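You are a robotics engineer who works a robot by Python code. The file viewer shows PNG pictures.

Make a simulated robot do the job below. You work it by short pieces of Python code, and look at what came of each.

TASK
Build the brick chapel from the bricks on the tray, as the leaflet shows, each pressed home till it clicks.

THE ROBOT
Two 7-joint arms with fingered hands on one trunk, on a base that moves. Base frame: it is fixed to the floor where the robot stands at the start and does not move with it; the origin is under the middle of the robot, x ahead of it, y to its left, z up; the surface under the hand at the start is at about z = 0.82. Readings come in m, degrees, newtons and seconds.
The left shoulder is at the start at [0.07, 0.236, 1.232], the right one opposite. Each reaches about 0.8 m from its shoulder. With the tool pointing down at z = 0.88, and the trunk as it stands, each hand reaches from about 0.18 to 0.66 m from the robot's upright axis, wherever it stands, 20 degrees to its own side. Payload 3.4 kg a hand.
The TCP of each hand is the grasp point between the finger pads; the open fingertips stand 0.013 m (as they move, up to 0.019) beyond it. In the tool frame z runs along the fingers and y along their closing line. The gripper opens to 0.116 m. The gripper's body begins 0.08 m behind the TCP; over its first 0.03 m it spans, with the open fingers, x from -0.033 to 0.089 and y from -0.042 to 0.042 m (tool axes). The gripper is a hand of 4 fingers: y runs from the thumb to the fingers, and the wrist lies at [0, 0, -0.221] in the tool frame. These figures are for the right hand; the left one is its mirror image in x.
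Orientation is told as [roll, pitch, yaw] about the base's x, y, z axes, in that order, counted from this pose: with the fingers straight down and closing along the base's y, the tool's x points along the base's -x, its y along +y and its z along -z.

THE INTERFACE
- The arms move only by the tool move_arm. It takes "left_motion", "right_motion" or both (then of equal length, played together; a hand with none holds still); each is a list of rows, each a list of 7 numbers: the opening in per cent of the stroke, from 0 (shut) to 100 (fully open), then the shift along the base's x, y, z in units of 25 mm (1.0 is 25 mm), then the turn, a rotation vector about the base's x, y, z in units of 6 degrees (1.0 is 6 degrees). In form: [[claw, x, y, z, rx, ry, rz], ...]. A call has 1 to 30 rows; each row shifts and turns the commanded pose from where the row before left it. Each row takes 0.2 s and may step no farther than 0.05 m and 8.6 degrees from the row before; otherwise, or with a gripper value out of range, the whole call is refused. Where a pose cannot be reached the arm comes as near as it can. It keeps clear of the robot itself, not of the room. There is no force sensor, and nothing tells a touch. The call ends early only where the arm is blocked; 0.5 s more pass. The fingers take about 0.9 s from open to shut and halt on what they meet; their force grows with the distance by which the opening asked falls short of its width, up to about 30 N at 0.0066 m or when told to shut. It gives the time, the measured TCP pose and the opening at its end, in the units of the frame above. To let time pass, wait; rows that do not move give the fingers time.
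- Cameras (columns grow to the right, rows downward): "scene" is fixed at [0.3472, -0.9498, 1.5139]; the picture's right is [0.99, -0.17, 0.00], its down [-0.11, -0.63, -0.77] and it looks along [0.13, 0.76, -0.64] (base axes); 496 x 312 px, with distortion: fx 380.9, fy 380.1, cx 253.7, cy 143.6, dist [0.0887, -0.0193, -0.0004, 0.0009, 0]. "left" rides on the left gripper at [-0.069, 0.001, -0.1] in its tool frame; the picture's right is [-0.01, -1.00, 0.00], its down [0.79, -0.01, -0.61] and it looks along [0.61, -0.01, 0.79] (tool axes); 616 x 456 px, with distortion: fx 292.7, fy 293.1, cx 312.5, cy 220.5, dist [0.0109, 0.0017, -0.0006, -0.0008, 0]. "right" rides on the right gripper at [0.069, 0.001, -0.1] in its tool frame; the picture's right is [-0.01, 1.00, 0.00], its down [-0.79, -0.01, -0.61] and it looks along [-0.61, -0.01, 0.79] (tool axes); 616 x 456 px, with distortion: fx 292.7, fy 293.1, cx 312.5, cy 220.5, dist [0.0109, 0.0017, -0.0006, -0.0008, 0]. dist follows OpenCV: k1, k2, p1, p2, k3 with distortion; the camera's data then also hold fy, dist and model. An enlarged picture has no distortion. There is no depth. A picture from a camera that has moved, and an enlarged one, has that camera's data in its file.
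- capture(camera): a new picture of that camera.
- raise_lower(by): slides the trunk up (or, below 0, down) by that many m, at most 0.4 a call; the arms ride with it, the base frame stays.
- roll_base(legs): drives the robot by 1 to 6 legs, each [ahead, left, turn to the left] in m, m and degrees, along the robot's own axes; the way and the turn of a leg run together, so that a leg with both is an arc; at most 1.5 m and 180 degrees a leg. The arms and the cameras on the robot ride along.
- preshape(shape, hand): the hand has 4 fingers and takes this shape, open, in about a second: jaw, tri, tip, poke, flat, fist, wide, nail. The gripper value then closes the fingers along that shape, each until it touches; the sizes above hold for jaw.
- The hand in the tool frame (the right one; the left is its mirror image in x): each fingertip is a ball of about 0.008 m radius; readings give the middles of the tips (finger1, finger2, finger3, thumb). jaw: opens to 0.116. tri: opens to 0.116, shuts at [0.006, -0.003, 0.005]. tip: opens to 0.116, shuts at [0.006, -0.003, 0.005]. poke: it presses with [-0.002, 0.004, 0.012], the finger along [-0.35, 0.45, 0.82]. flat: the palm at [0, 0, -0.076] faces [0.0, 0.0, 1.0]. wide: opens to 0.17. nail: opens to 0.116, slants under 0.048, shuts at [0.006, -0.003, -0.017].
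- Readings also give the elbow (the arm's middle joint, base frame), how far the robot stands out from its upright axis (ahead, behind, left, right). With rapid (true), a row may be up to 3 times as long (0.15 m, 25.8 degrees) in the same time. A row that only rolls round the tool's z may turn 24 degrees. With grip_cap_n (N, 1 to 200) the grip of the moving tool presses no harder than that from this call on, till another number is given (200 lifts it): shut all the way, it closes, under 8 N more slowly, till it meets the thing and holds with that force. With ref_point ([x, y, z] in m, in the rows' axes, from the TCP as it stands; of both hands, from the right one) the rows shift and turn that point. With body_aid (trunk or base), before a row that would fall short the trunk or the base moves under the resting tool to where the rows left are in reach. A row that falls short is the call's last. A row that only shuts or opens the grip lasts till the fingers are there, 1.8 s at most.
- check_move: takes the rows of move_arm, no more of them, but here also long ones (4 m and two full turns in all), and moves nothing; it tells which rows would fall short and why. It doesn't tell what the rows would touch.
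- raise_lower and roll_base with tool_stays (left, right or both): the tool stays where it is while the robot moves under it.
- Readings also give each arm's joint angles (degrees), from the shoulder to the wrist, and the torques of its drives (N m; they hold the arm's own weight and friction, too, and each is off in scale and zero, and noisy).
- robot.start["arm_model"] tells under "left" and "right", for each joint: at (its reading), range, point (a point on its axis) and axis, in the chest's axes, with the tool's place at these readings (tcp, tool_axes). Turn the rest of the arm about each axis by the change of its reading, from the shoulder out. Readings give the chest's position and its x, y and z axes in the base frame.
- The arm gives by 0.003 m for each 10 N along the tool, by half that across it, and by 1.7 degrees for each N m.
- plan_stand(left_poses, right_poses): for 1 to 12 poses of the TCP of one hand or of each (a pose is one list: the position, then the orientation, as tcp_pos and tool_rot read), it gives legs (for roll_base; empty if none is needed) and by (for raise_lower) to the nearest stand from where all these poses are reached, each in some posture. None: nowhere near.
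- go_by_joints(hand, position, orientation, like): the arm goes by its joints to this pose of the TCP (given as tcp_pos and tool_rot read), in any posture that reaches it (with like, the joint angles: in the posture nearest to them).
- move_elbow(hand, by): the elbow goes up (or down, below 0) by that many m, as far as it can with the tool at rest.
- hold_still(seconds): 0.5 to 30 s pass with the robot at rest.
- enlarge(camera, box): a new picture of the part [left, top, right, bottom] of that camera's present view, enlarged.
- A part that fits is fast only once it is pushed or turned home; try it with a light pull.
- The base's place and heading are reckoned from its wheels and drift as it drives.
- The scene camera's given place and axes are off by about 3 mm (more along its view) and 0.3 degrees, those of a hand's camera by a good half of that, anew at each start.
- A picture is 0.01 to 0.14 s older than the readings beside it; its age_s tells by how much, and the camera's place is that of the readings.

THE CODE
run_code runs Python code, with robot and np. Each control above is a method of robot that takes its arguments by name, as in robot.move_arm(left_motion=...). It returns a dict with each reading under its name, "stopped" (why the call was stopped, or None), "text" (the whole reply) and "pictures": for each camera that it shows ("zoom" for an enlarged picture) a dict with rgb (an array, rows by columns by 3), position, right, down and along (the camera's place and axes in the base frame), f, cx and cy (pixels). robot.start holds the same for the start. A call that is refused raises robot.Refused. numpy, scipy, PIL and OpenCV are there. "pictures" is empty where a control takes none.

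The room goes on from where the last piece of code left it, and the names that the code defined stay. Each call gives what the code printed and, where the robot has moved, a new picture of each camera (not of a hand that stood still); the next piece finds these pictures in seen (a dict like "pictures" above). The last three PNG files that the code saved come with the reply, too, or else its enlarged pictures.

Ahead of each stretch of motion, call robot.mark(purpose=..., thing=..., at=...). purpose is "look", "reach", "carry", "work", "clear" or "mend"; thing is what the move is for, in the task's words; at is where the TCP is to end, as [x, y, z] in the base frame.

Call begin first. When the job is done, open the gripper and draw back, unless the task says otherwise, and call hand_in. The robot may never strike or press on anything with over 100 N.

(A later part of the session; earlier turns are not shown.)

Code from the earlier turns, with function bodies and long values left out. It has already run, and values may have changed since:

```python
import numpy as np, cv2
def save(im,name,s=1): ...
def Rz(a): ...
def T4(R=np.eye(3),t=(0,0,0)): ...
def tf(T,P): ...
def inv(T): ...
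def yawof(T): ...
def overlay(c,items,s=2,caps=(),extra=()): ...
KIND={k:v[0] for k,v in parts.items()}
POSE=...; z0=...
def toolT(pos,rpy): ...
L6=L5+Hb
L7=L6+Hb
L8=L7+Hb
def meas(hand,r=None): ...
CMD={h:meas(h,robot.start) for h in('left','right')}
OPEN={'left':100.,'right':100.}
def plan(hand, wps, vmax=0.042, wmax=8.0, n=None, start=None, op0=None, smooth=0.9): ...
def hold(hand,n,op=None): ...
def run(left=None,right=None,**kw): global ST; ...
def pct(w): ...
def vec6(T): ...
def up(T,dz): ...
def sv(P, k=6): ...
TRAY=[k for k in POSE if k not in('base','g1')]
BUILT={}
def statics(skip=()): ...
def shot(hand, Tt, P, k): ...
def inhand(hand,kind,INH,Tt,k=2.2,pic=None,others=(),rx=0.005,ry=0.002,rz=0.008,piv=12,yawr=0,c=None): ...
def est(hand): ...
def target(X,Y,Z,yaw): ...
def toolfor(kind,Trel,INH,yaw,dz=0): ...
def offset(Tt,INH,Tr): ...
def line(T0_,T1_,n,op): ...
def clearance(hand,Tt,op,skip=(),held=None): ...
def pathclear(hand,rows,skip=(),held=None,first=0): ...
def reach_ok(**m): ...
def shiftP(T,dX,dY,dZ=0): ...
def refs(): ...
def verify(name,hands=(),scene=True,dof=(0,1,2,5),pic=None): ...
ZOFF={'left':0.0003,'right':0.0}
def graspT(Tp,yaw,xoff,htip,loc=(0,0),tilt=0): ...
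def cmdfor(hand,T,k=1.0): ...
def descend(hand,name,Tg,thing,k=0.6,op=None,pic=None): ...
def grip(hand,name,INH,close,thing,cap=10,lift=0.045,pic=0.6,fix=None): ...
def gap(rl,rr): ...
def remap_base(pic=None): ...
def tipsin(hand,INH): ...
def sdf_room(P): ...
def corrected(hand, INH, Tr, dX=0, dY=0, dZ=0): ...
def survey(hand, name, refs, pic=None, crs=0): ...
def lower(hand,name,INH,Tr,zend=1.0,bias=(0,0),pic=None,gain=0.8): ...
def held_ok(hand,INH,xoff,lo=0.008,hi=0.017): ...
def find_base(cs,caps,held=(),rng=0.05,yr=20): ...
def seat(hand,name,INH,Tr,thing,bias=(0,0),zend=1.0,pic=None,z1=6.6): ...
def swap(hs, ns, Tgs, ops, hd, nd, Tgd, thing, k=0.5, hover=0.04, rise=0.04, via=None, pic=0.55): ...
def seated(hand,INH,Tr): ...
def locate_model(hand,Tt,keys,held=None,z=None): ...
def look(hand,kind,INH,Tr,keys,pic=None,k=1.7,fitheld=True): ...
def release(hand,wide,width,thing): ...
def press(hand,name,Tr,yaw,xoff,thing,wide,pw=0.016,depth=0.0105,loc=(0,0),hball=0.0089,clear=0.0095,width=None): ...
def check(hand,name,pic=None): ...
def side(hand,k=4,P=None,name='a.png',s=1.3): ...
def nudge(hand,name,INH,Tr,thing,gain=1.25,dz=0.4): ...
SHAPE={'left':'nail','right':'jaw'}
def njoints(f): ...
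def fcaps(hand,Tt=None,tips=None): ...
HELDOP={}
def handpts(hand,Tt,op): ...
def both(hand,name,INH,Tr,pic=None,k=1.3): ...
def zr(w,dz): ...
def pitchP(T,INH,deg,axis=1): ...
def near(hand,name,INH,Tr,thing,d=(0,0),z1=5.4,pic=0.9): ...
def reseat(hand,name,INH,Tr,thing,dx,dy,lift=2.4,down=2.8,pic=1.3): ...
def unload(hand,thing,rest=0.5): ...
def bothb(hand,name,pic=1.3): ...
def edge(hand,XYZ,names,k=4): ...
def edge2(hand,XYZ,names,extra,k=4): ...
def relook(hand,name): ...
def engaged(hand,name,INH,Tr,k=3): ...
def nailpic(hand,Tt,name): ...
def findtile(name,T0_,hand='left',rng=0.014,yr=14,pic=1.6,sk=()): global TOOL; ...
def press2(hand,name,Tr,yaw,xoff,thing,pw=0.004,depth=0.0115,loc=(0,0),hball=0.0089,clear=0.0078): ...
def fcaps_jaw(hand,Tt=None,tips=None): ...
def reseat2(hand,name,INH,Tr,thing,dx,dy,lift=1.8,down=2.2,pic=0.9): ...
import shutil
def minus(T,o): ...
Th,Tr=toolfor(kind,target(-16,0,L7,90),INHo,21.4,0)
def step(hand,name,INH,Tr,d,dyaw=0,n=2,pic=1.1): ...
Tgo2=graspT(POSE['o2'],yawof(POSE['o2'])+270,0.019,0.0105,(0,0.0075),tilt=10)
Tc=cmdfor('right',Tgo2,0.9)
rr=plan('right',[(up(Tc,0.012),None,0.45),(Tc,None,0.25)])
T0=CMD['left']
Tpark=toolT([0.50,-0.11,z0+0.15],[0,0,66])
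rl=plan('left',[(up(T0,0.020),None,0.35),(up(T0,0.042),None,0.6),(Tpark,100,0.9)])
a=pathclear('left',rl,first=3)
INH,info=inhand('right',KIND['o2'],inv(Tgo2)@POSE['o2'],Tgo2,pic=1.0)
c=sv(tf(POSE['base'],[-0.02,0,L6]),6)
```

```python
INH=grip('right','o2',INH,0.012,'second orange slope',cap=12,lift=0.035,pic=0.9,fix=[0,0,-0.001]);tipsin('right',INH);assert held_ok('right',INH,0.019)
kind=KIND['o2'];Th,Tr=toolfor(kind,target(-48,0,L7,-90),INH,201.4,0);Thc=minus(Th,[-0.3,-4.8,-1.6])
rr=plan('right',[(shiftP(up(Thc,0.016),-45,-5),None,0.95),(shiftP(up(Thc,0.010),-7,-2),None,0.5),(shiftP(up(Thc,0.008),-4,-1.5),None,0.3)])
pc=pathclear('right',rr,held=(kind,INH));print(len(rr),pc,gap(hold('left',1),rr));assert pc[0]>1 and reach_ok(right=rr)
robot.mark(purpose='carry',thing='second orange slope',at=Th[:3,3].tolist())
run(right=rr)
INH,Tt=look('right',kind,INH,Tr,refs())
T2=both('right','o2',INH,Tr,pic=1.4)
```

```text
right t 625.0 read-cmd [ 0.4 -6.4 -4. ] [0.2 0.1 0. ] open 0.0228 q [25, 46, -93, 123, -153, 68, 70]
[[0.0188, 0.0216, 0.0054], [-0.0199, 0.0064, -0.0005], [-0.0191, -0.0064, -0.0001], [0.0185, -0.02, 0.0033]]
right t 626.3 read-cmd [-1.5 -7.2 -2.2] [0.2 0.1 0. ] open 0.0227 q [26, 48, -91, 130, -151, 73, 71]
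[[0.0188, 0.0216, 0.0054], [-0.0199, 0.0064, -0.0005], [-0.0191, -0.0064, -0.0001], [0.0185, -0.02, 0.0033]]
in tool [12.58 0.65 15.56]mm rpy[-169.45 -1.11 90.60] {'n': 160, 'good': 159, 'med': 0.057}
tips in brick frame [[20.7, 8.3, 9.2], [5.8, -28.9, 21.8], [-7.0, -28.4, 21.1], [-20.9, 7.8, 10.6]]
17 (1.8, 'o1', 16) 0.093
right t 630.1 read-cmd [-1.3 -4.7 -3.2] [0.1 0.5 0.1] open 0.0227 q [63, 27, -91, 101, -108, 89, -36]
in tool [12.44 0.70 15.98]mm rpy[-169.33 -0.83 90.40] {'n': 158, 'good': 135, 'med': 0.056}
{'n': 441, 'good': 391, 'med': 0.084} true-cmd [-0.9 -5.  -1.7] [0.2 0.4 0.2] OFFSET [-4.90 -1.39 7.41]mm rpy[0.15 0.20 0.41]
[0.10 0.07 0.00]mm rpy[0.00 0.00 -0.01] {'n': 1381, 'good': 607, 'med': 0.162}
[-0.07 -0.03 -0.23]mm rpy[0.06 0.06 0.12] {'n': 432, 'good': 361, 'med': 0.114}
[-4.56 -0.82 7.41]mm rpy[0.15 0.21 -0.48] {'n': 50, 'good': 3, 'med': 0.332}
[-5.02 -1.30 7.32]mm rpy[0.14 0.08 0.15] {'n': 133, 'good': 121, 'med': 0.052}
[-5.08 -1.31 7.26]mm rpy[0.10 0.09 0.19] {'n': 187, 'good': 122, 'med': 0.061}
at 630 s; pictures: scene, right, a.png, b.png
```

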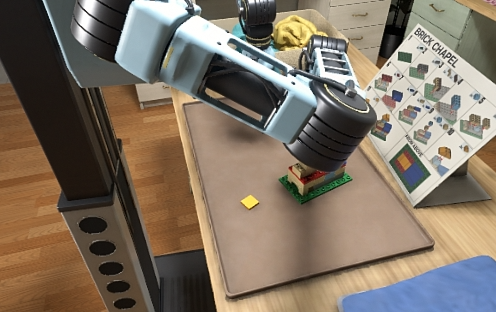

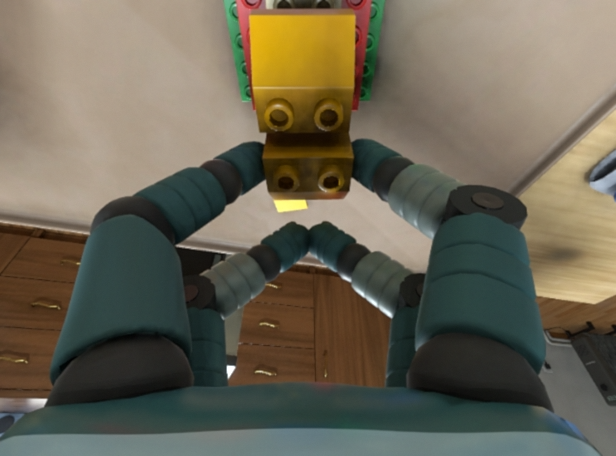

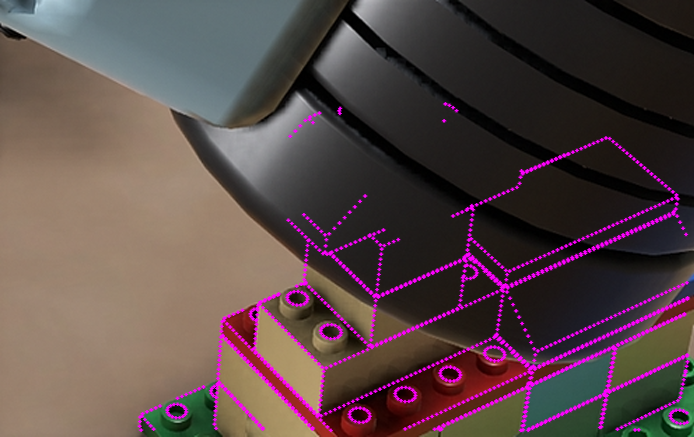

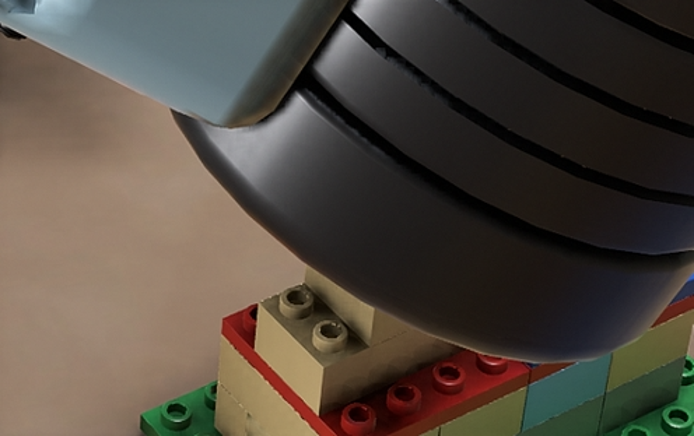

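```python
def step1(hand,name,INH,Tr,d,dyaw=0,n=2,pic=1.1):
    T1=shiftP(CMD[hand],*d);p=(T1@INH)[:3,3];T1=T4(Rz(dyaw),p-Rz(dyaw)@p)@T1
    run(**{hand:line(CMD[hand],T1,n,OPEN[hand])})
    INH,Tt=look(hand,KIND[name],INH,Tr,refs(),pic=pic);engaged(hand,name,INH,Tr)
    return INH,vec6(offset(Tt,INH,Tr))*1000
INH,v=step1('right','o2',INH,Tr,(4.6,1.1,-1.9),-0.3)
```

```text
right t 630.9 read-cmd [-1.1 -4.8 -0.5] [0.2 0.5 0.3] open 0.0227 q [63, 26, -91, 100, -108, 89, -37]
in tool [12.47 0.66 15.93]mm rpy[-169.31 -0.92 90.38] {'n': 157, 'good': 129, 'med': 0.058}
{'n': 468, 'good': 422, 'med': 0.078} true-cmd [-1.4 -4.8 -0.8] [0.3 0.3 0.4] OFFSET [-0.62 0.16 6.55]mm rpy[0.22 0.08 0.33]
3.2 [0.25 0.60 3.20]mm rpy[0.00 0.00 -2.44] {'n': 118, 'good': 57, 'med': 0.144}
3.8 [0.25 -0.17 3.80]mm rpy[0.00 0.00 1.68] {'n': 119, 'good': 50, 'med': 0.157}
at 631 s; pictures: scene, right, a.png
```

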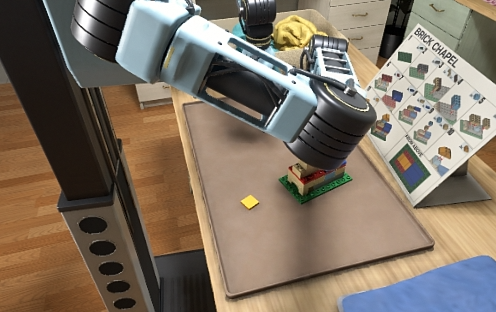

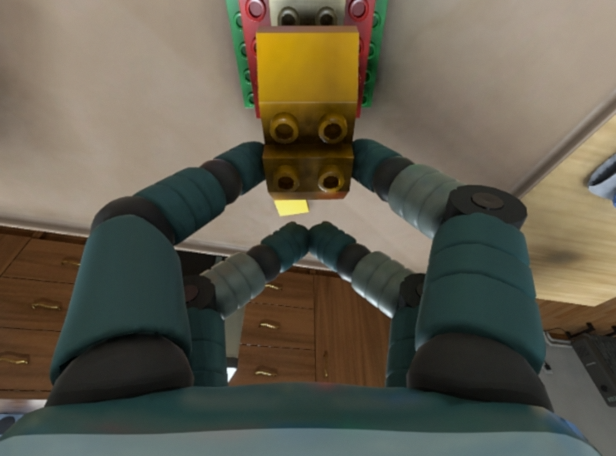

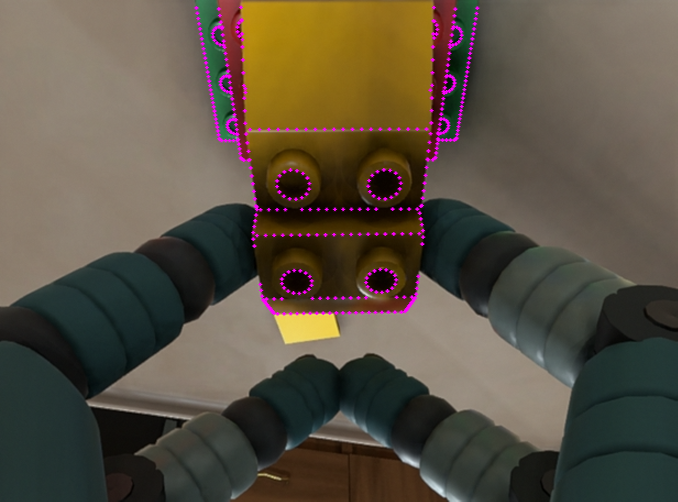

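```python
INH,v=step1('right','o2',INH,Tr,(0.7,-0.3,-4.1),0,n=3)
```

```text
right t 631.8 read-cmd [-1.2 -5.5  0.9] [0.1 0.4 0.3] open 0.0226 q [63, 26, -91, 100, -108, 89, -37]
in tool [12.43 0.69 15.45]mm rpy[-169.15 -1.12 90.65] {'n': 158, 'good': 131, 'med': 0.063}
{'n': 506, 'good': 453, 'med': 0.077} true-cmd [-0.9 -5.7  0.2] [0.3 0.3 0.3] OFFSET [0.22 -1.15 3.86]mm rpy[0.34 -0.11 -0.04]
3.2 [-0.49 -1.23 3.20]mm rpy[0.00 0.00 0.13] {'n': 124, 'good': 118, 'med': 0.073}
3.8 [0.11 -1.26 3.80]mm rpy[0.00 0.00 0.02] {'n': 127, 'good': 123, 'med': 0.078}
at 632 s; pictures: scene, right, a.png
```

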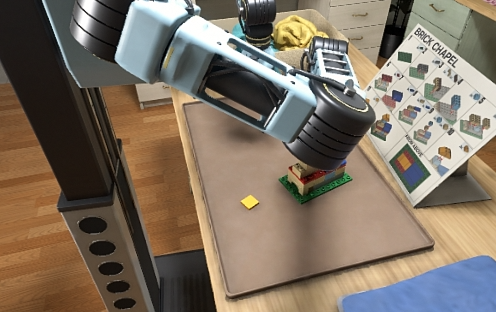

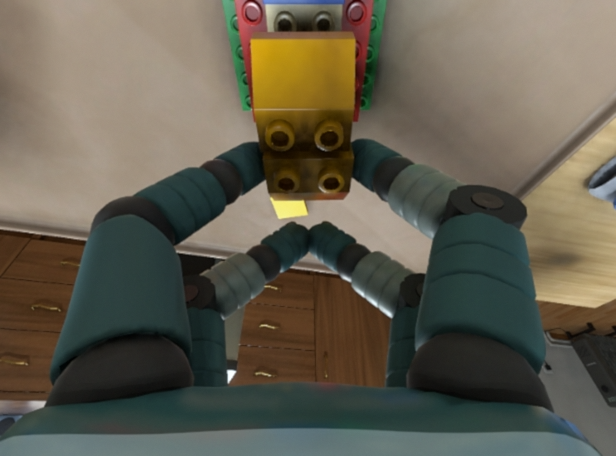

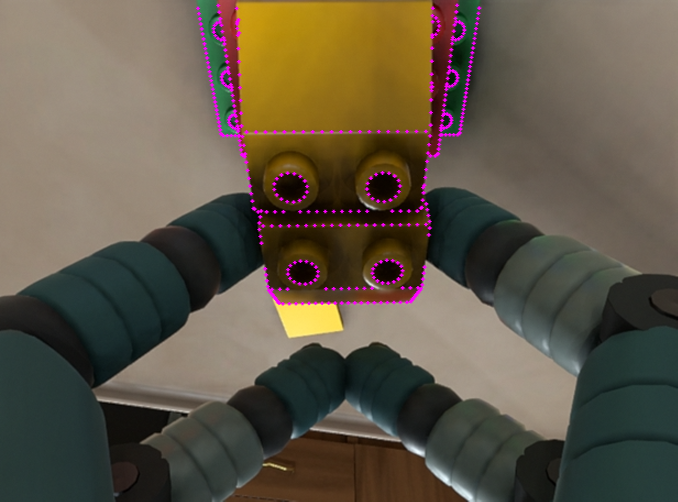

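```python
INH=reseat2('right','o2',INH,Tr,'second orange slope',-0.1,1.3,lift=1.2,down=1.8,pic=1.1)
```

```text
right t 633.0 read-cmd [-0.6 -5.8 -0. ] [0.2 0.3 0.3] open 0.0224 q [63, 26, -91, 99, -108, 89, -37]
in tool [12.53 0.85 15.26]mm rpy[-170.65 -0.86 90.71] {'n': 165, 'good': 135, 'med': 0.066}
{'n': 454, 'good': 397, 'med': 0.083} true-cmd [-1.3 -5.9  0. ] [0.3 0.2 0.4] OFFSET [-0.11 -0.05 3.33]mm rpy[0.09 1.31 -0.01]
3.2 [0.28 -0.08 3.20]mm rpy[0.00 0.00 -0.18] {'n': 128, 'good': 103, 'med': 0.115}
3.8 [0.86 -0.11 3.80]mm rpy[0.00 0.00 0.04] {'n': 131, 'good': 106, 'med': 0.1}
at 633 s; pictures: scene, a.png
```

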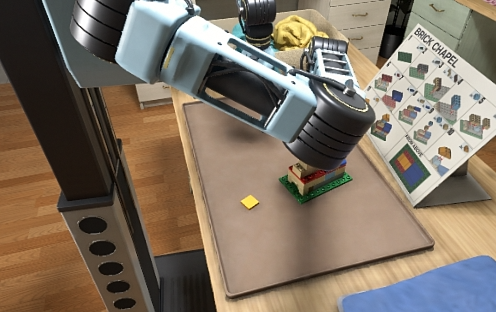

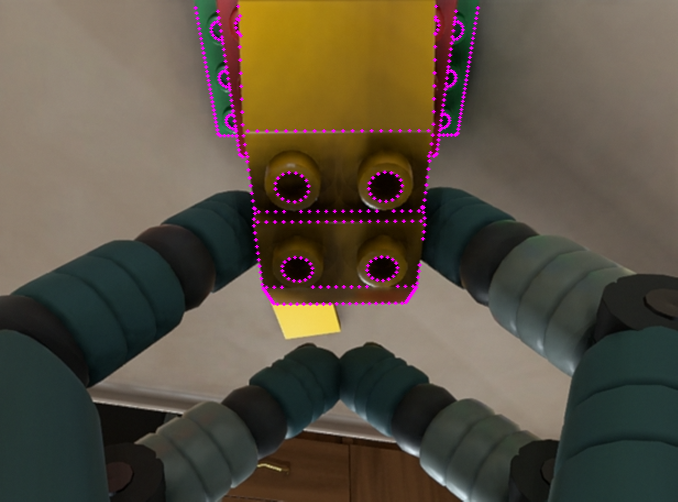

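```python
robot.mark(purpose='work',thing='second orange slope',at=((POSE['base']@Tr)@inv(INH))[:3,3].tolist())
INH,v=step1('right','o2',INH,Tr,(-0.2,0.0,-6.0),0,n=4);tipsin('right',INH)
edge2('right',[-0.032,0,L8],['o1','lb3','t22','ta'],[(kind,POSE['base']@Tr)],3.2)
```

```text
right t 634.1 read-cmd [-0.6 -5.4  1.9] [0.4 0.2 0.2] open 0.0224 q [62, 26, -91, 99, -109, 88, -37]
in tool [12.34 0.79 15.05]mm rpy[-169.32 -0.84 91.11] {'n': 162, 'good': 132, 'med': 0.048}
{'n': 481, 'good': 421, 'med': 0.081} true-cmd [-1.2 -5.8  2. ] [0.4 0.1 0.3] OFFSET [-0.37 0.06 -0.48]mm rpy[0.02 -0.15 -0.41]
3.2 [-0.55 -0.26 3.20]mm rpy[0.00 0.00 3.44] {'n': 131, 'good': 41, 'med': 0.153}
3.8 [-0.47 -0.62 3.80]mm rpy[0.00 0.00 -0.35] {'n': 131, 'good': 52, 'med': 0.116}
tips in brick frame [[20.5, 8.6, 8.5], [6.0, -28.7, 21.3], [-6.8, -28.2, 20.6], [-21.0, 7.8, 8.8]]
at 634 s; pictures: scene, right, a.png, b.png
```

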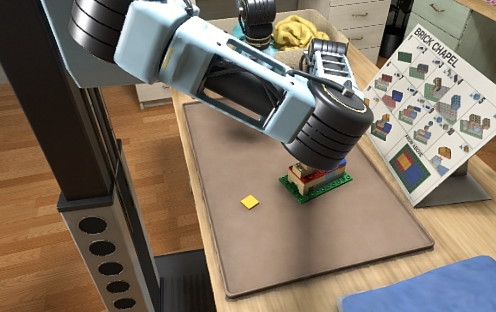

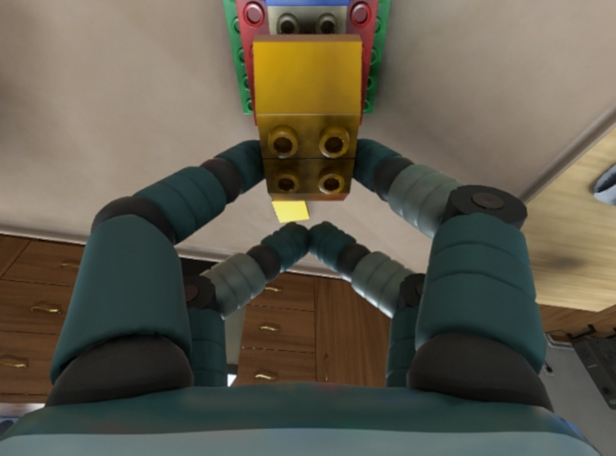

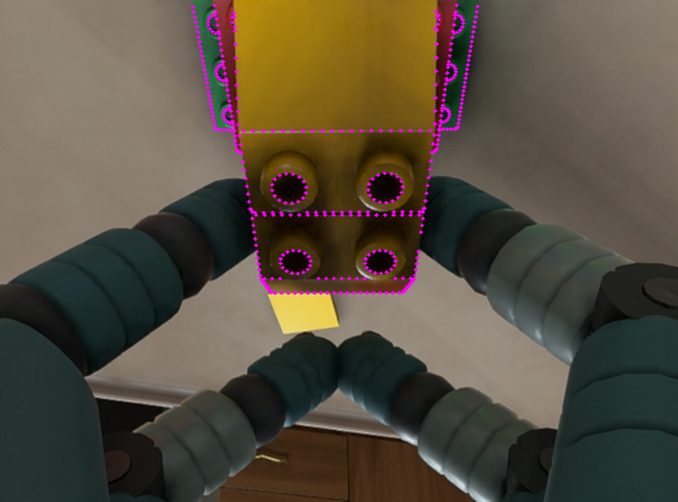

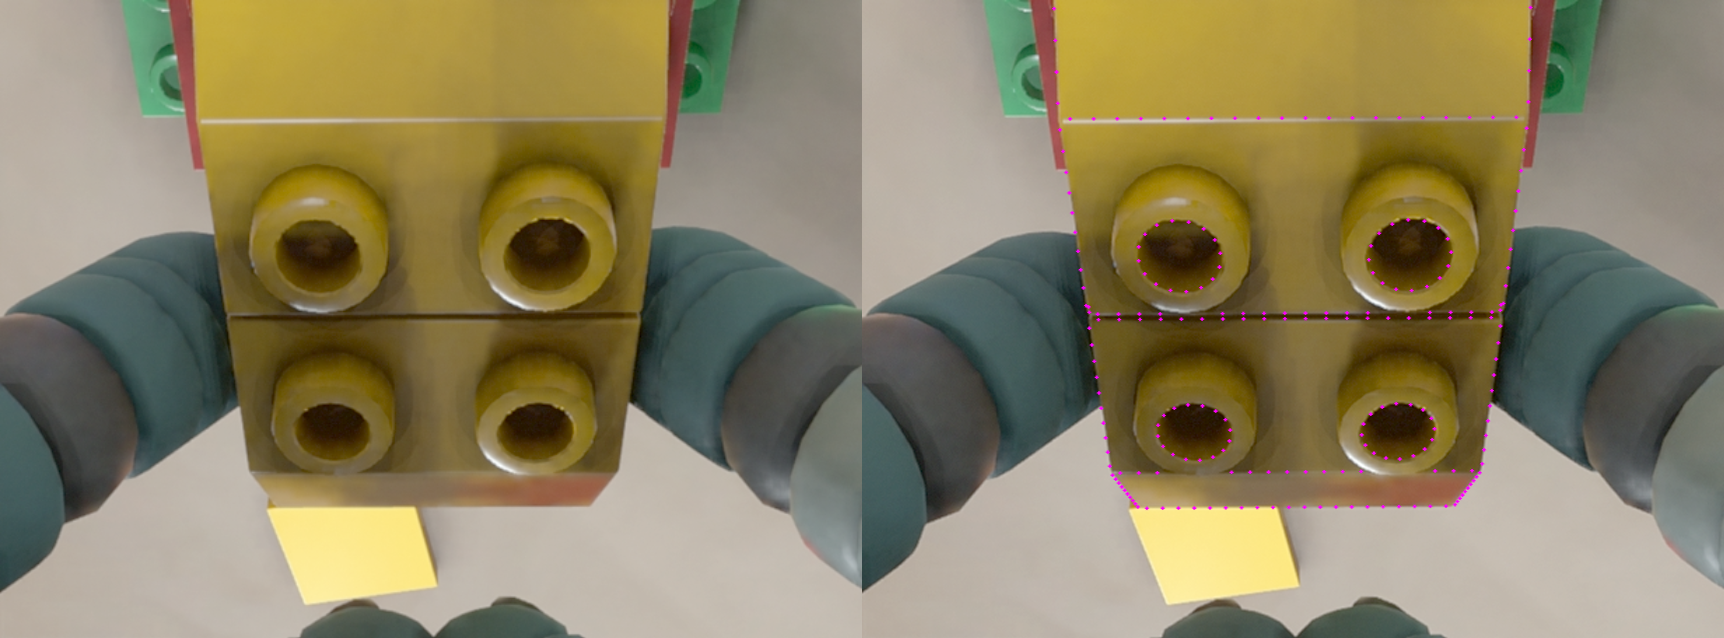

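```python
ZOFF['right']=-0.001
unload('right','second orange slope',0.5)
assert release('right',0.042,0.0315,'second orange slope')
BUILT['o2']=Tr
ST=robot.preshape(shape='nail',hand='left');SHAPE['left']='nail';OPEN['left']=100.;HELDOP['left']=0
T0=CMD['right'];Tpr=toolT([0.43,-0.56,z0+0.13],[0,0,70])
rr=plan('right',[(up(T0,0.018),None,0.35),(up(T0,0.040),None,0.6),(Tpr,100,1)])
Tgo=toolT(tf(POSE['ot'],[0,0,-0.009]),[0,0,yawof(POSE['ot'])+45])
rl=np.vstack([hold('left',11),plan('left',[(up(Tgo,0.075),pct(0.022),0.8),(up(Tgo,0.03),None,0.5)])])
print(len(rl),len(rr),pathclear('right',rr,first=3),pathclear('right',rr),pathclear('left',rl),gap(rl,rr),reach_ok(left=rl,right=rr),clearance('left',Tgo,pct(0.022),['ot']))
```

```text
right t 634.5 read-cmd [-0.5 -5.4 -0.3] [0.4 0.2 0.2] open 0.0224 q [63, 26, -91, 99, -109, 88, -37]
right t 635.8 read-cmd [ 0.3 -4.6 -2.3] [0.2 0.6 0.4] open 0.0425 q [62, 26, -91, 99, -109, 88, -37]
tips [29.4 27.6 28.  29.9]
23 21 (14.4, 'o2', 4) (-0.6, 'o2', 0) (24.4, 'ot', 22) 0.089 True ((np.float64(47.2), 'base'), np.float64(-1.0))
at 637 s; pictures: scene, right
```

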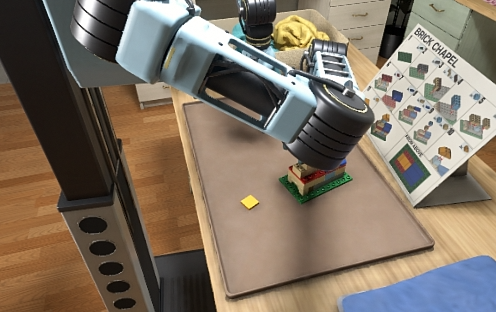

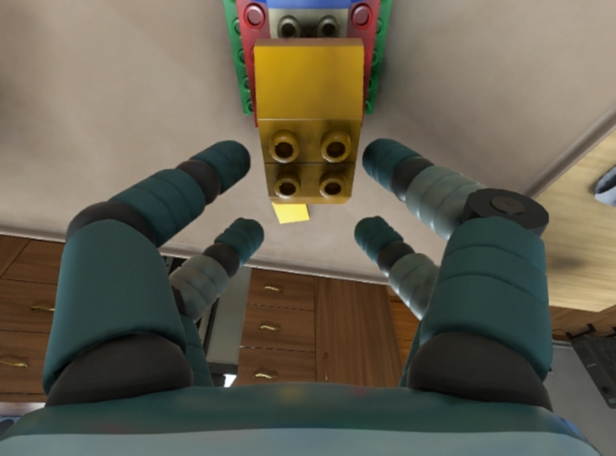

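```python
robot.mark(purpose='reach',thing='orange tile',at=Tgo[:3,3].tolist())
run(left=rl,right=rr,grip_cap_n=30);print(ST['left_fingertips'])
survey('left','ot',[],pic=1.0);remap_base();shutil.copy('b.png','c.png')
c=sv(tf(POSE['base'],[-0.02,0,L6]),6);save(np.hstack([cv2.resize(c['rgb'],None,fx=1.9,fy=1.9),overlay(c,statics(TRAY),1.9)]),'a.png')
```

```text
left t 642.5 read-cmd [0.5 2.8 1.4] [ 0.2 -0.1 -0. ] open 0.0223 q [46, -1, -105, 87, -134, 78, 85]
right t 642.5 read-cmd [ 0.5 -7.4 -0.3] [ 0.4 -0.1  0.4] open 0.1154 q [40, 95, -86, 142, -128, 60, 78]
[[-0.019, 0.019, -0.0178], [0.0198, 0.0196, -0.0166], [0.0185, -0.0185, -0.0169], [-0.018, -0.0193, -0.0175]]
ot seen off by [-0.5 -0.1  0.6] 0.1 {'n': 83, 'good': 83, 'med': 0.022} true-cmd [1.1 2.9 0.7]
plate moved [0.38 0.31 0.00]mm rpy[0.00 0.00 -0.03] {'n': 1620, 'good': 1073, 'med': 0.144}
at 643 s; pictures: scene, right, left, b.png, c.png, a.png
```

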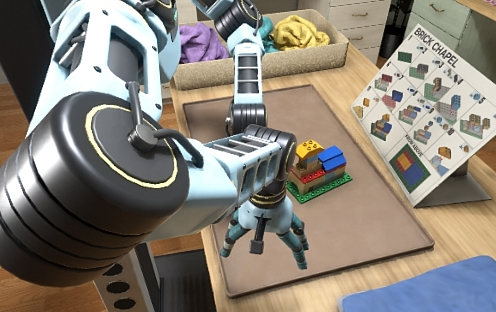

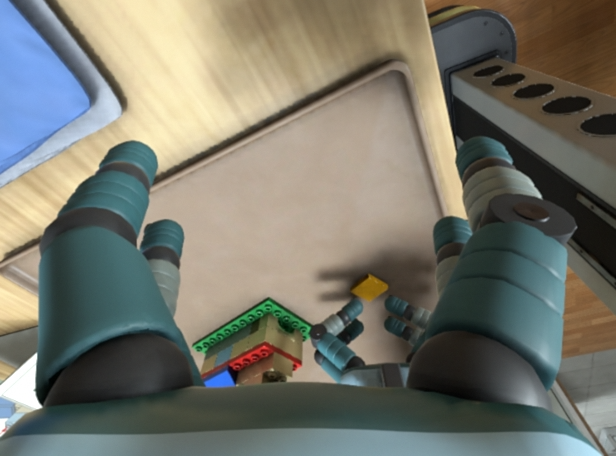

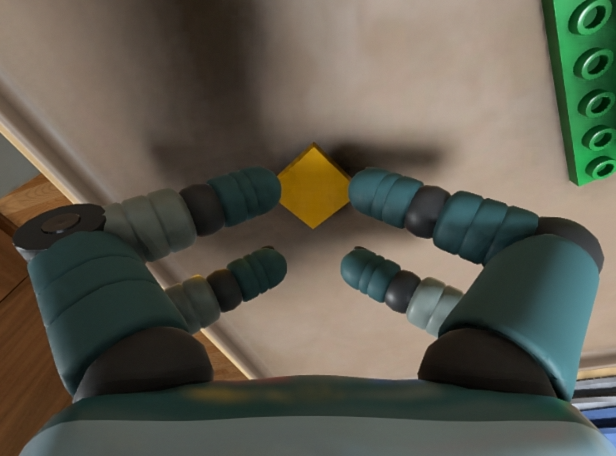

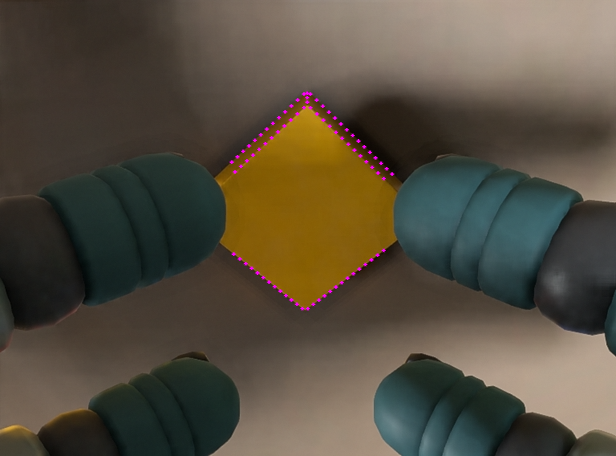

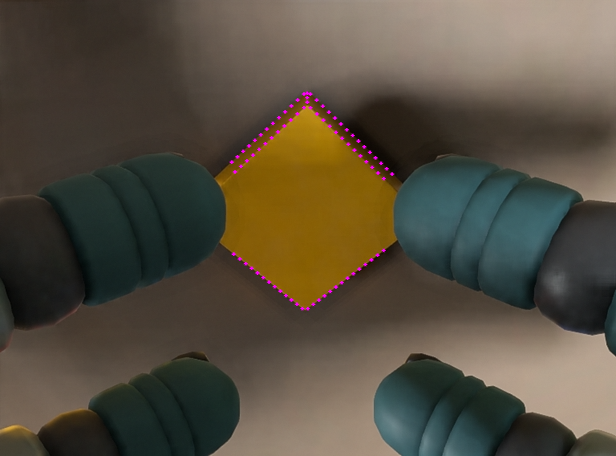

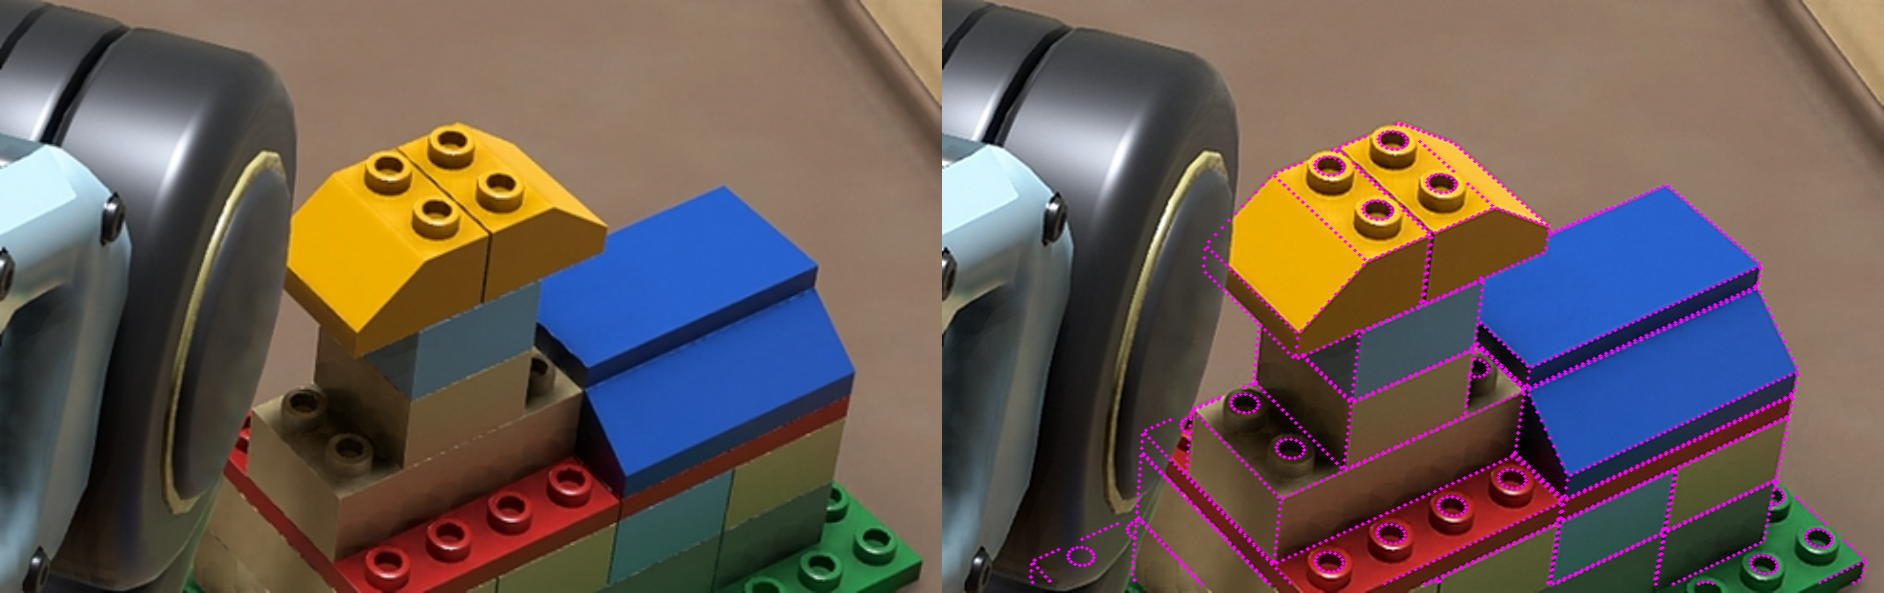

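```python
Tc=cmdfor('left',up(Tgo,-0.0012),0.9)
run(left=plan('left',[(up(Tc,0.008),None,0.3),(Tc,None,0.15)]));print(ST['left_fingertips'])
INH,info=inhand('left',KIND['ot'],inv(Tgo)@POSE['ot'],Tgo,pic=1.3,piv=0,k=2.6);tipsin('left',INH)
```

```text
left t 643.9 read-cmd [1.2 2.5 0.8] [ 0.2 -0.1 -0. ] open 0.0223 q [44, -3, -106, 79, -135, 74, 83]
[[-0.019, 0.019, -0.0178], [0.0198, 0.0196, -0.0166], [0.0185, -0.0185, -0.0169], [-0.018, -0.0193, -0.0175]]
in tool [-0.24 1.02 -9.16]mm rpy[-179.88 0.05 -135.04] {'n': 94, 'good': 91, 'med': 0.032}
tips in brick frame [[0.6, 26.0, 8.6], [-27.3, -1.0, 7.5], [0.5, -27.0, 7.8], [26.9, -1.8, 8.3]]
at 644 s; pictures: scene, left, a.png
```

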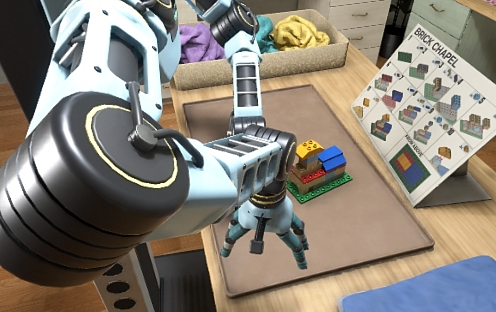

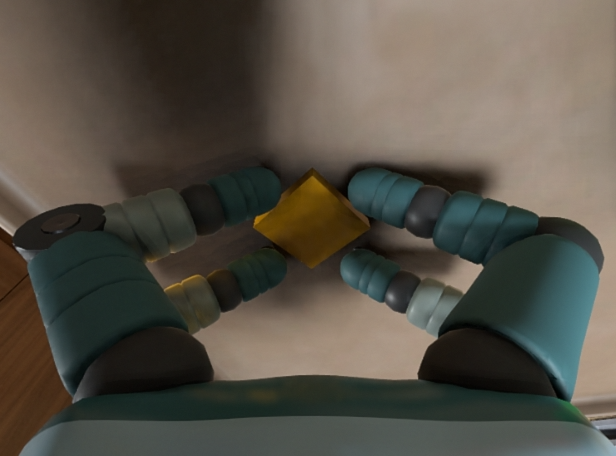

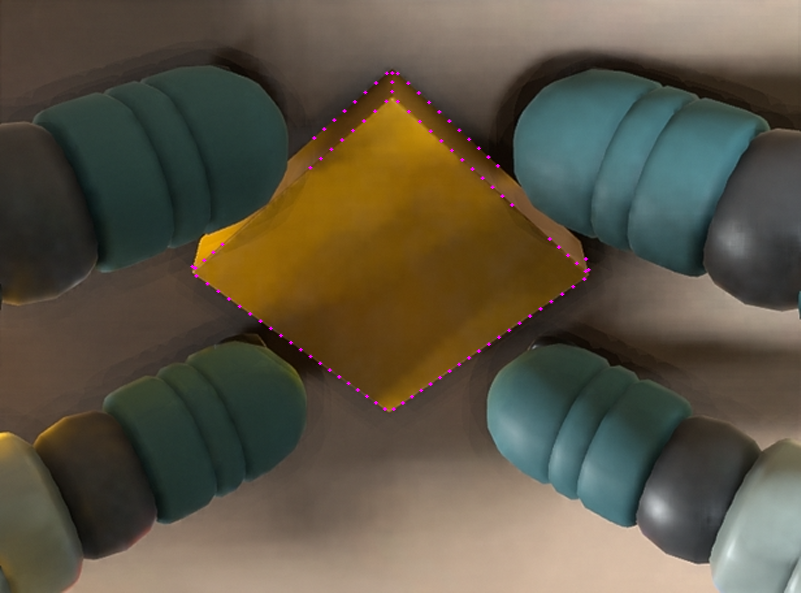

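```python
run(left=np.array([zr(0.012,-1.2),zr(0.0,-0.5),zr(0.0,0),zr(0.0,0)]),grip_cap_n=30);print(ST['left_fingertips'])
INH,info=inhand('left',KIND['ot'],INH,est('left'),pic=1.3,piv=0,k=2.6);tipsin('left',INH)
nailpic('left',est('left'),'b.png')
```

```text
left t 645.0 read-cmd [1.2 1.2 2.2] [ 0.2 -0.1 -0. ] open 0.0093 q [44, -4, -106, 79, -136, 73, 83]
[[-0.0183, 0.0115, -0.0186], [0.0192, 0.0114, -0.0175], [0.0185, -0.0109, -0.0175], [-0.0181, -0.0119, -0.018]]
in tool [-0.69 0.02 -10.54]mm rpy[-179.29 0.66 -134.99] {'n': 26, 'good': 24, 'med': 0.02}
tips in brick frame [[4.4, 20.7, 7.8], [-22.0, -5.9, 7.3], [-5.8, -21.2, 7.3], [20.8, 4.0, 7.2]]
at 645 s; pictures: scene, left, a.png, b.png
```

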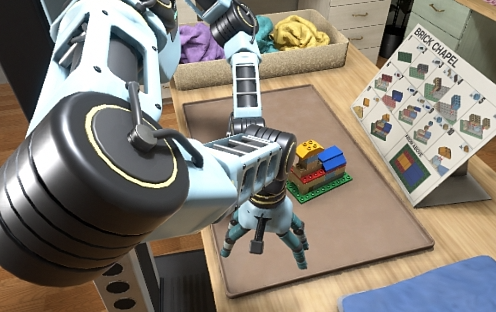

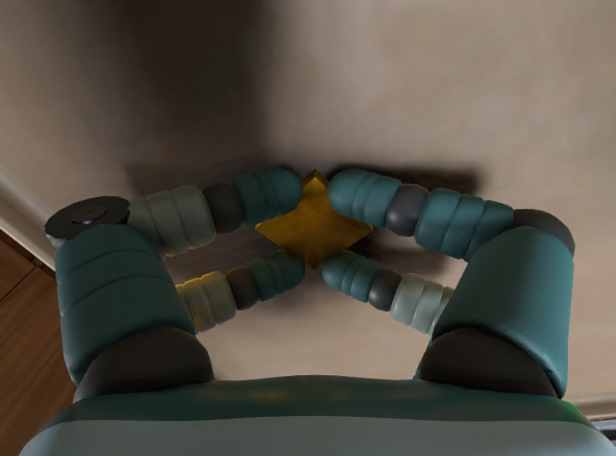

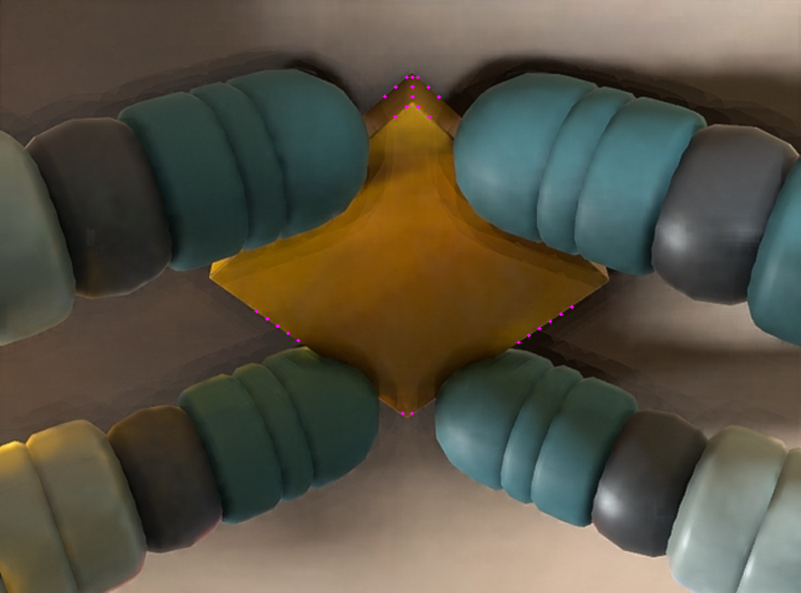

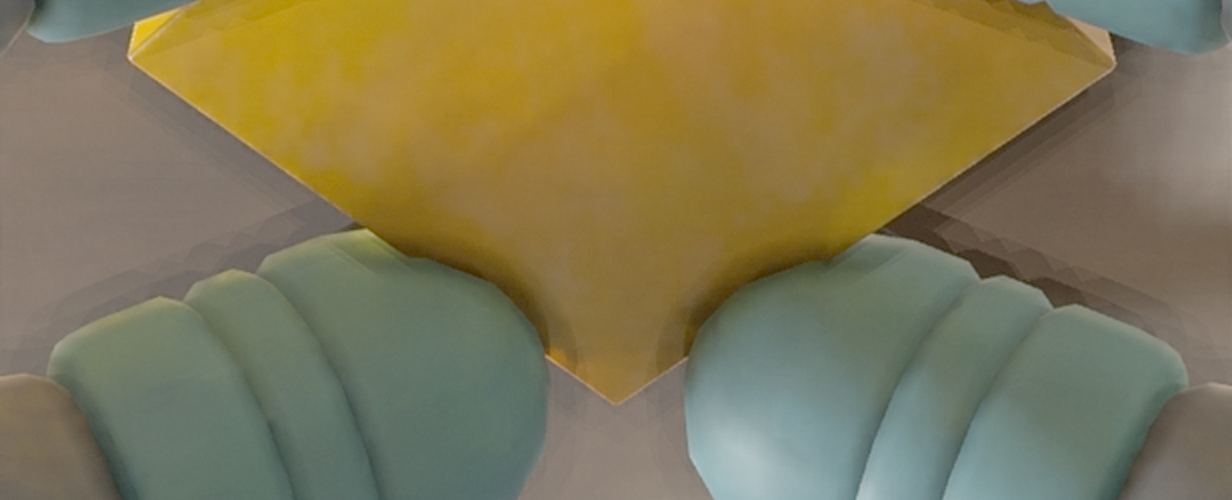

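```python
def fcaps(hand,Tt=None,tips=None):
    if SHAPE[hand]!='nail': return fcaps_jaw(hand,Tt,tips)
    Tt=meas(hand) if Tt is None else Tt;cs=[]
    for f in (ST[hand+'_fingertips'] if tips is None else tips):
        f=np.array(f);s=np.sign(f[1]);ay=abs(f[1]);dj=np.array([f[0],s*(ay+0.0135),f[2]-0.009]);mj=np.array([f[0],s*(ay+0.038),f[2]-0.030]);kn=np.array([f[0],s*0.032,-0.080])
        cs+=[(tf(Tt,f),tf(Tt,dj),0.0088),(tf(Tt,dj),tf(Tt,mj),0.0092),(tf(Tt,mj),tf(Tt,kn),0.0125)]
    cs+=[(tf(Tt,[x,-0.04,-0.092]),tf(Tt,[x,0.04,-0.092]),0.014) for x in(-0.021,0.021)]
    return cs
TRAY.remove('ot');HELDOP['left']=6;kind=KIND['ot']
INH0,info=inhand('left',kind,INH,est('left'),piv=0,k=2.6)
robot.mark(purpose='carry',thing='orange tile',at=up(CMD['left'],0.012)[:3,3].tolist())
run(left=np.array([zr(0,d) for d in(0.7,0.7,0.7,0.7,0.7,0.7,1,1.5,2.5,2.5)]));print(ST['left_fingertips'])
Tt=est('left');cs=[]
import time
for i in range(3):
    c=shot('left',Tt,tf(Tt@INH0,[0,0,0.01]),2.6);cs.append(c);time.sleep(0.8)
for c in cs:
    INH,info=inhand('left',kind,T4(t=(0,0,0.002))@INH0,Tt,piv=0,k=2.6,c=c,pic=1.2)
tipsin('left',INH)
```

```text
in tool [-0.61 0.04 -10.47]mm rpy[-179.32 0.63 -135.00] {'n': 41, 'good': 40, 'med': 0.018}
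left t 647.6 read-cmd [0.2 2.3 2.7] [ 0.2 -0.1 -0. ] open 0.0084 q [44, -3, -106, 82, -135, 75, 84]
[[-0.0183, 0.0115, -0.0186], [0.0192, 0.0114, -0.0175], [0.0185, -0.0109, -0.0175], [-0.0181, -0.0119, -0.018]]
in tool [0.18 0.10 -9.08]mm rpy[-179.52 -0.63 -135.12] {'n': 39, 'good': 39, 'med': 0.037}
in tool [0.18 0.11 -9.07]mm rpy[-179.53 -0.63 -135.11] {'n': 39, 'good': 39, 'med': 0.037}
in tool [0.21 0.11 -9.05]mm rpy[-179.55 -0.66 -135.10] {'n': 39, 'good': 39, 'med': 0.038}
tips in brick frame [[5.0, 21.2, 9.4], [-21.5, -5.3, 8.3], [-5.3, -20.6, 8.6], [21.3, 4.5, 9.2]]
at 648 s; pictures: scene, left, a.png
```

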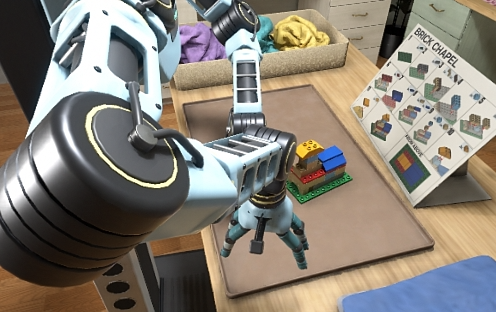

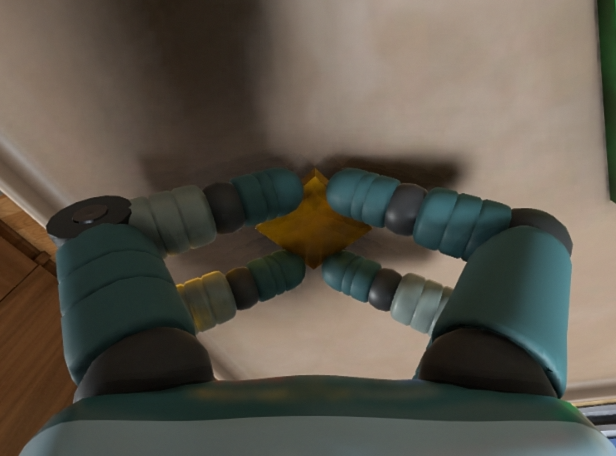

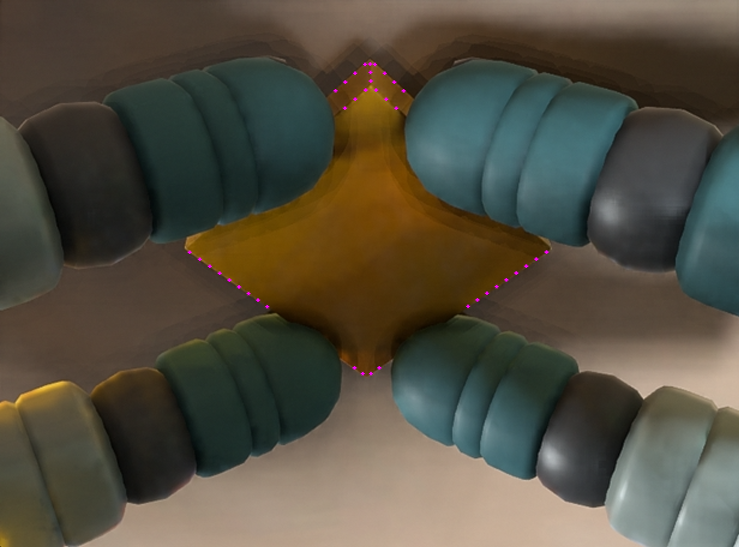

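```python
Th,Tr=toolfor(kind,target(-32,0,L8,0),INH,66.4,0);Thc=minus(Th,[0.6,2.2,1.6]);T0=CMD['left']
Ta=T0.copy();Ta[:3,3]+=[0.005,0.002,0.05];Tb=Thc.copy();Tb[:3,3]=0.65*T0[:3,3]+0.35*Thc[:3,3];Tb[2,3]=Thc[2,3]+0.014
rows=plan('left',[(Ta,None,0.6),(Tb,None,0.7),(shiftP(up(Thc,0.013),-12,0),None,0.6),(shiftP(up(Thc,0.008),-2,0.5),None,0.3)]);pc=pathclear('left',rows,held=(kind,INH));print(len(rows),pc,gap(rows,hold('right',1)))
assert pc[0]>2 and reach_ok(left=rows)
robot.mark(purpose='carry',thing='orange tile',at=Th[:3,3].tolist())
run(left=rows);print(ST['left_fingertips'])
INH,Tt=look('left',kind,INH,Tr,refs(),k=1.4)
T2=both('left','ot',INH,Tr,pic=1.6,k=1.6)
```

```text
12 (2.4, 'o1', 11) 0.167
left t 650.5 read-cmd [0.9 1.7 1.3] [ 0.5 -0.1  0.3] open 0.0081 q [62, 6, -92, 87, -118, 84, 58]
[[-0.0183, 0.0115, -0.0186], [0.0192, 0.0114, -0.0175], [0.0185, -0.0109, -0.0175], [-0.0181, -0.0119, -0.018]]
in tool [-0.04 0.12 -9.05]mm rpy[-179.82 -0.27 -135.44] {'n': 41, 'good': 40, 'med': 0.007}
{'n': 2129, 'good': 1569, 'med': 0.13} true-cmd [0.8 2.8 2.2] [ 0.4 -0.2  0.3] OFFSET [-1.47 1.14 8.65]mm rpy[0.01 -0.72 0.67]
[-0.15 -0.11 0.00]mm rpy[0.00 0.00 0.03] {'n': 648, 'good': 460, 'med': 0.143}
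[-0.03 -0.03 -0.16]mm rpy[0.07 0.03 -0.05] {'n': 983, 'good': 696, 'med': 0.135}
[-1.96 0.01 8.64]mm rpy[0.01 -0.72 0.58] {'n': 10, 'good': 10, 'med': 0.041}
[-1.50 1.14 8.66]mm rpy[0.00 -0.80 0.71] {'n': 41, 'good': 40, 'med': 0.015}
[-1.71 0.89 8.32]mm rpy[-0.07 -0.48 0.61] {'n': 50, 'good': 46, 'med': 0.031}
at 651 s; pictures: scene, left, a.png, b.png
```

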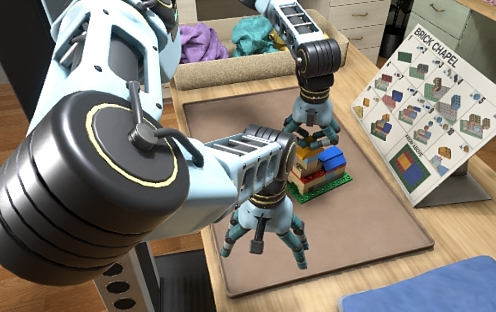

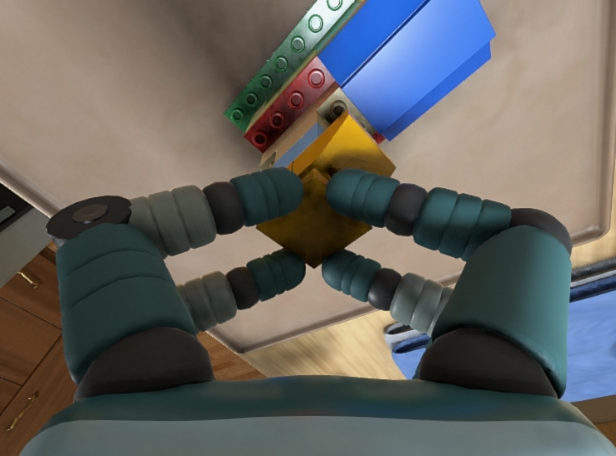

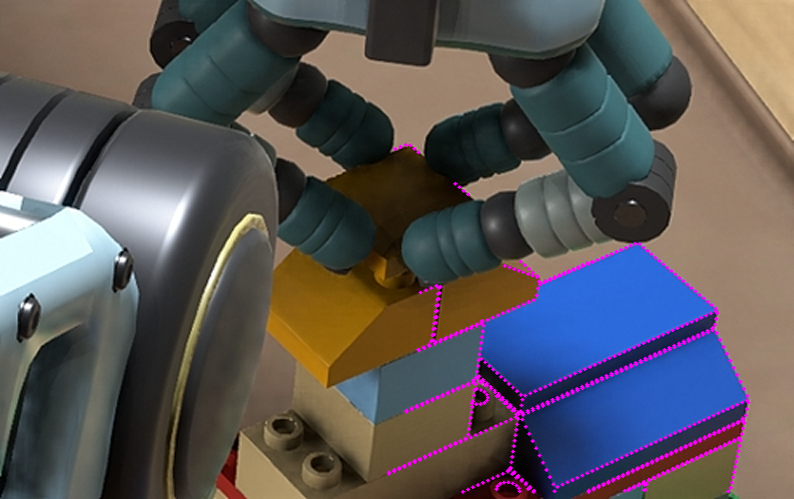

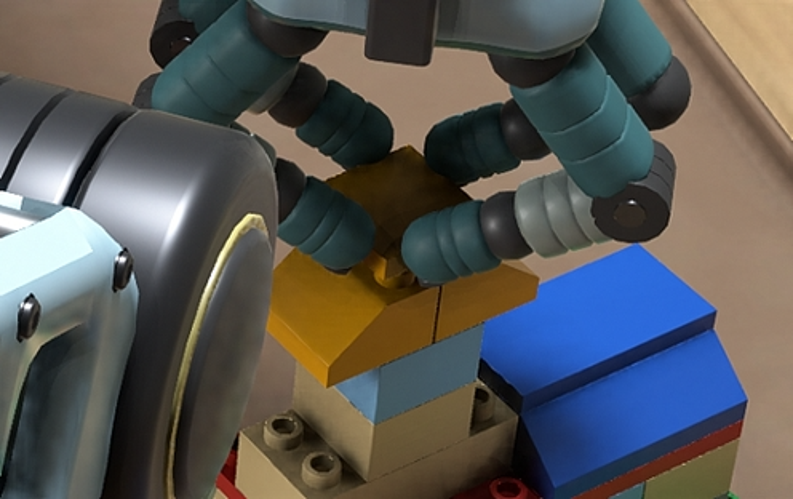

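```python
INH,v=step('left','ot',INH,Tr,(1.4,-0.8,-3.2),-0.6,pic=1.3)
```

```text
left t 651.4 read-cmd [0.2 2.9 1.8] [ 0.5 -0.   0.4] open 0.0081 q [62, 6, -92, 86, -118, 84, 58]
in tool [-0.04 0.12 -9.05]mm rpy[-179.83 -0.29 -135.44] {'n': 41, 'good': 40, 'med': 0.005}
{'n': 2092, 'good': 1533, 'med': 0.13} true-cmd [-0.2  3.3  1.7] [ 0.4 -0.1  0.4] OFFSET [-0.80 1.16 4.89]mm rpy[0.07 -0.66 0.14]
[-0.16 -0.12 0.00]mm rpy[0.00 0.00 0.03] {'n': 635, 'good': 444, 'med': 0.141}
[0.08 0.08 0.07]mm rpy[0.05 0.05 -0.03] {'n': 1191, 'good': 757, 'med': 0.155}
[-1.25 0.09 4.88]mm rpy[0.07 -0.66 0.09] {'n': 10, 'good': 10, 'med': 0.028}
[-0.97 1.09 4.65]mm rpy[0.04 -0.89 0.22] {'n': 41, 'good': 40, 'med': 0.019}
[-1.03 1.02 4.56]mm rpy[-0.01 -0.79 0.20] {'n': 50, 'good': 46, 'med': 0.02}
at 651 s; pictures: scene, left, a.png, b.png
```

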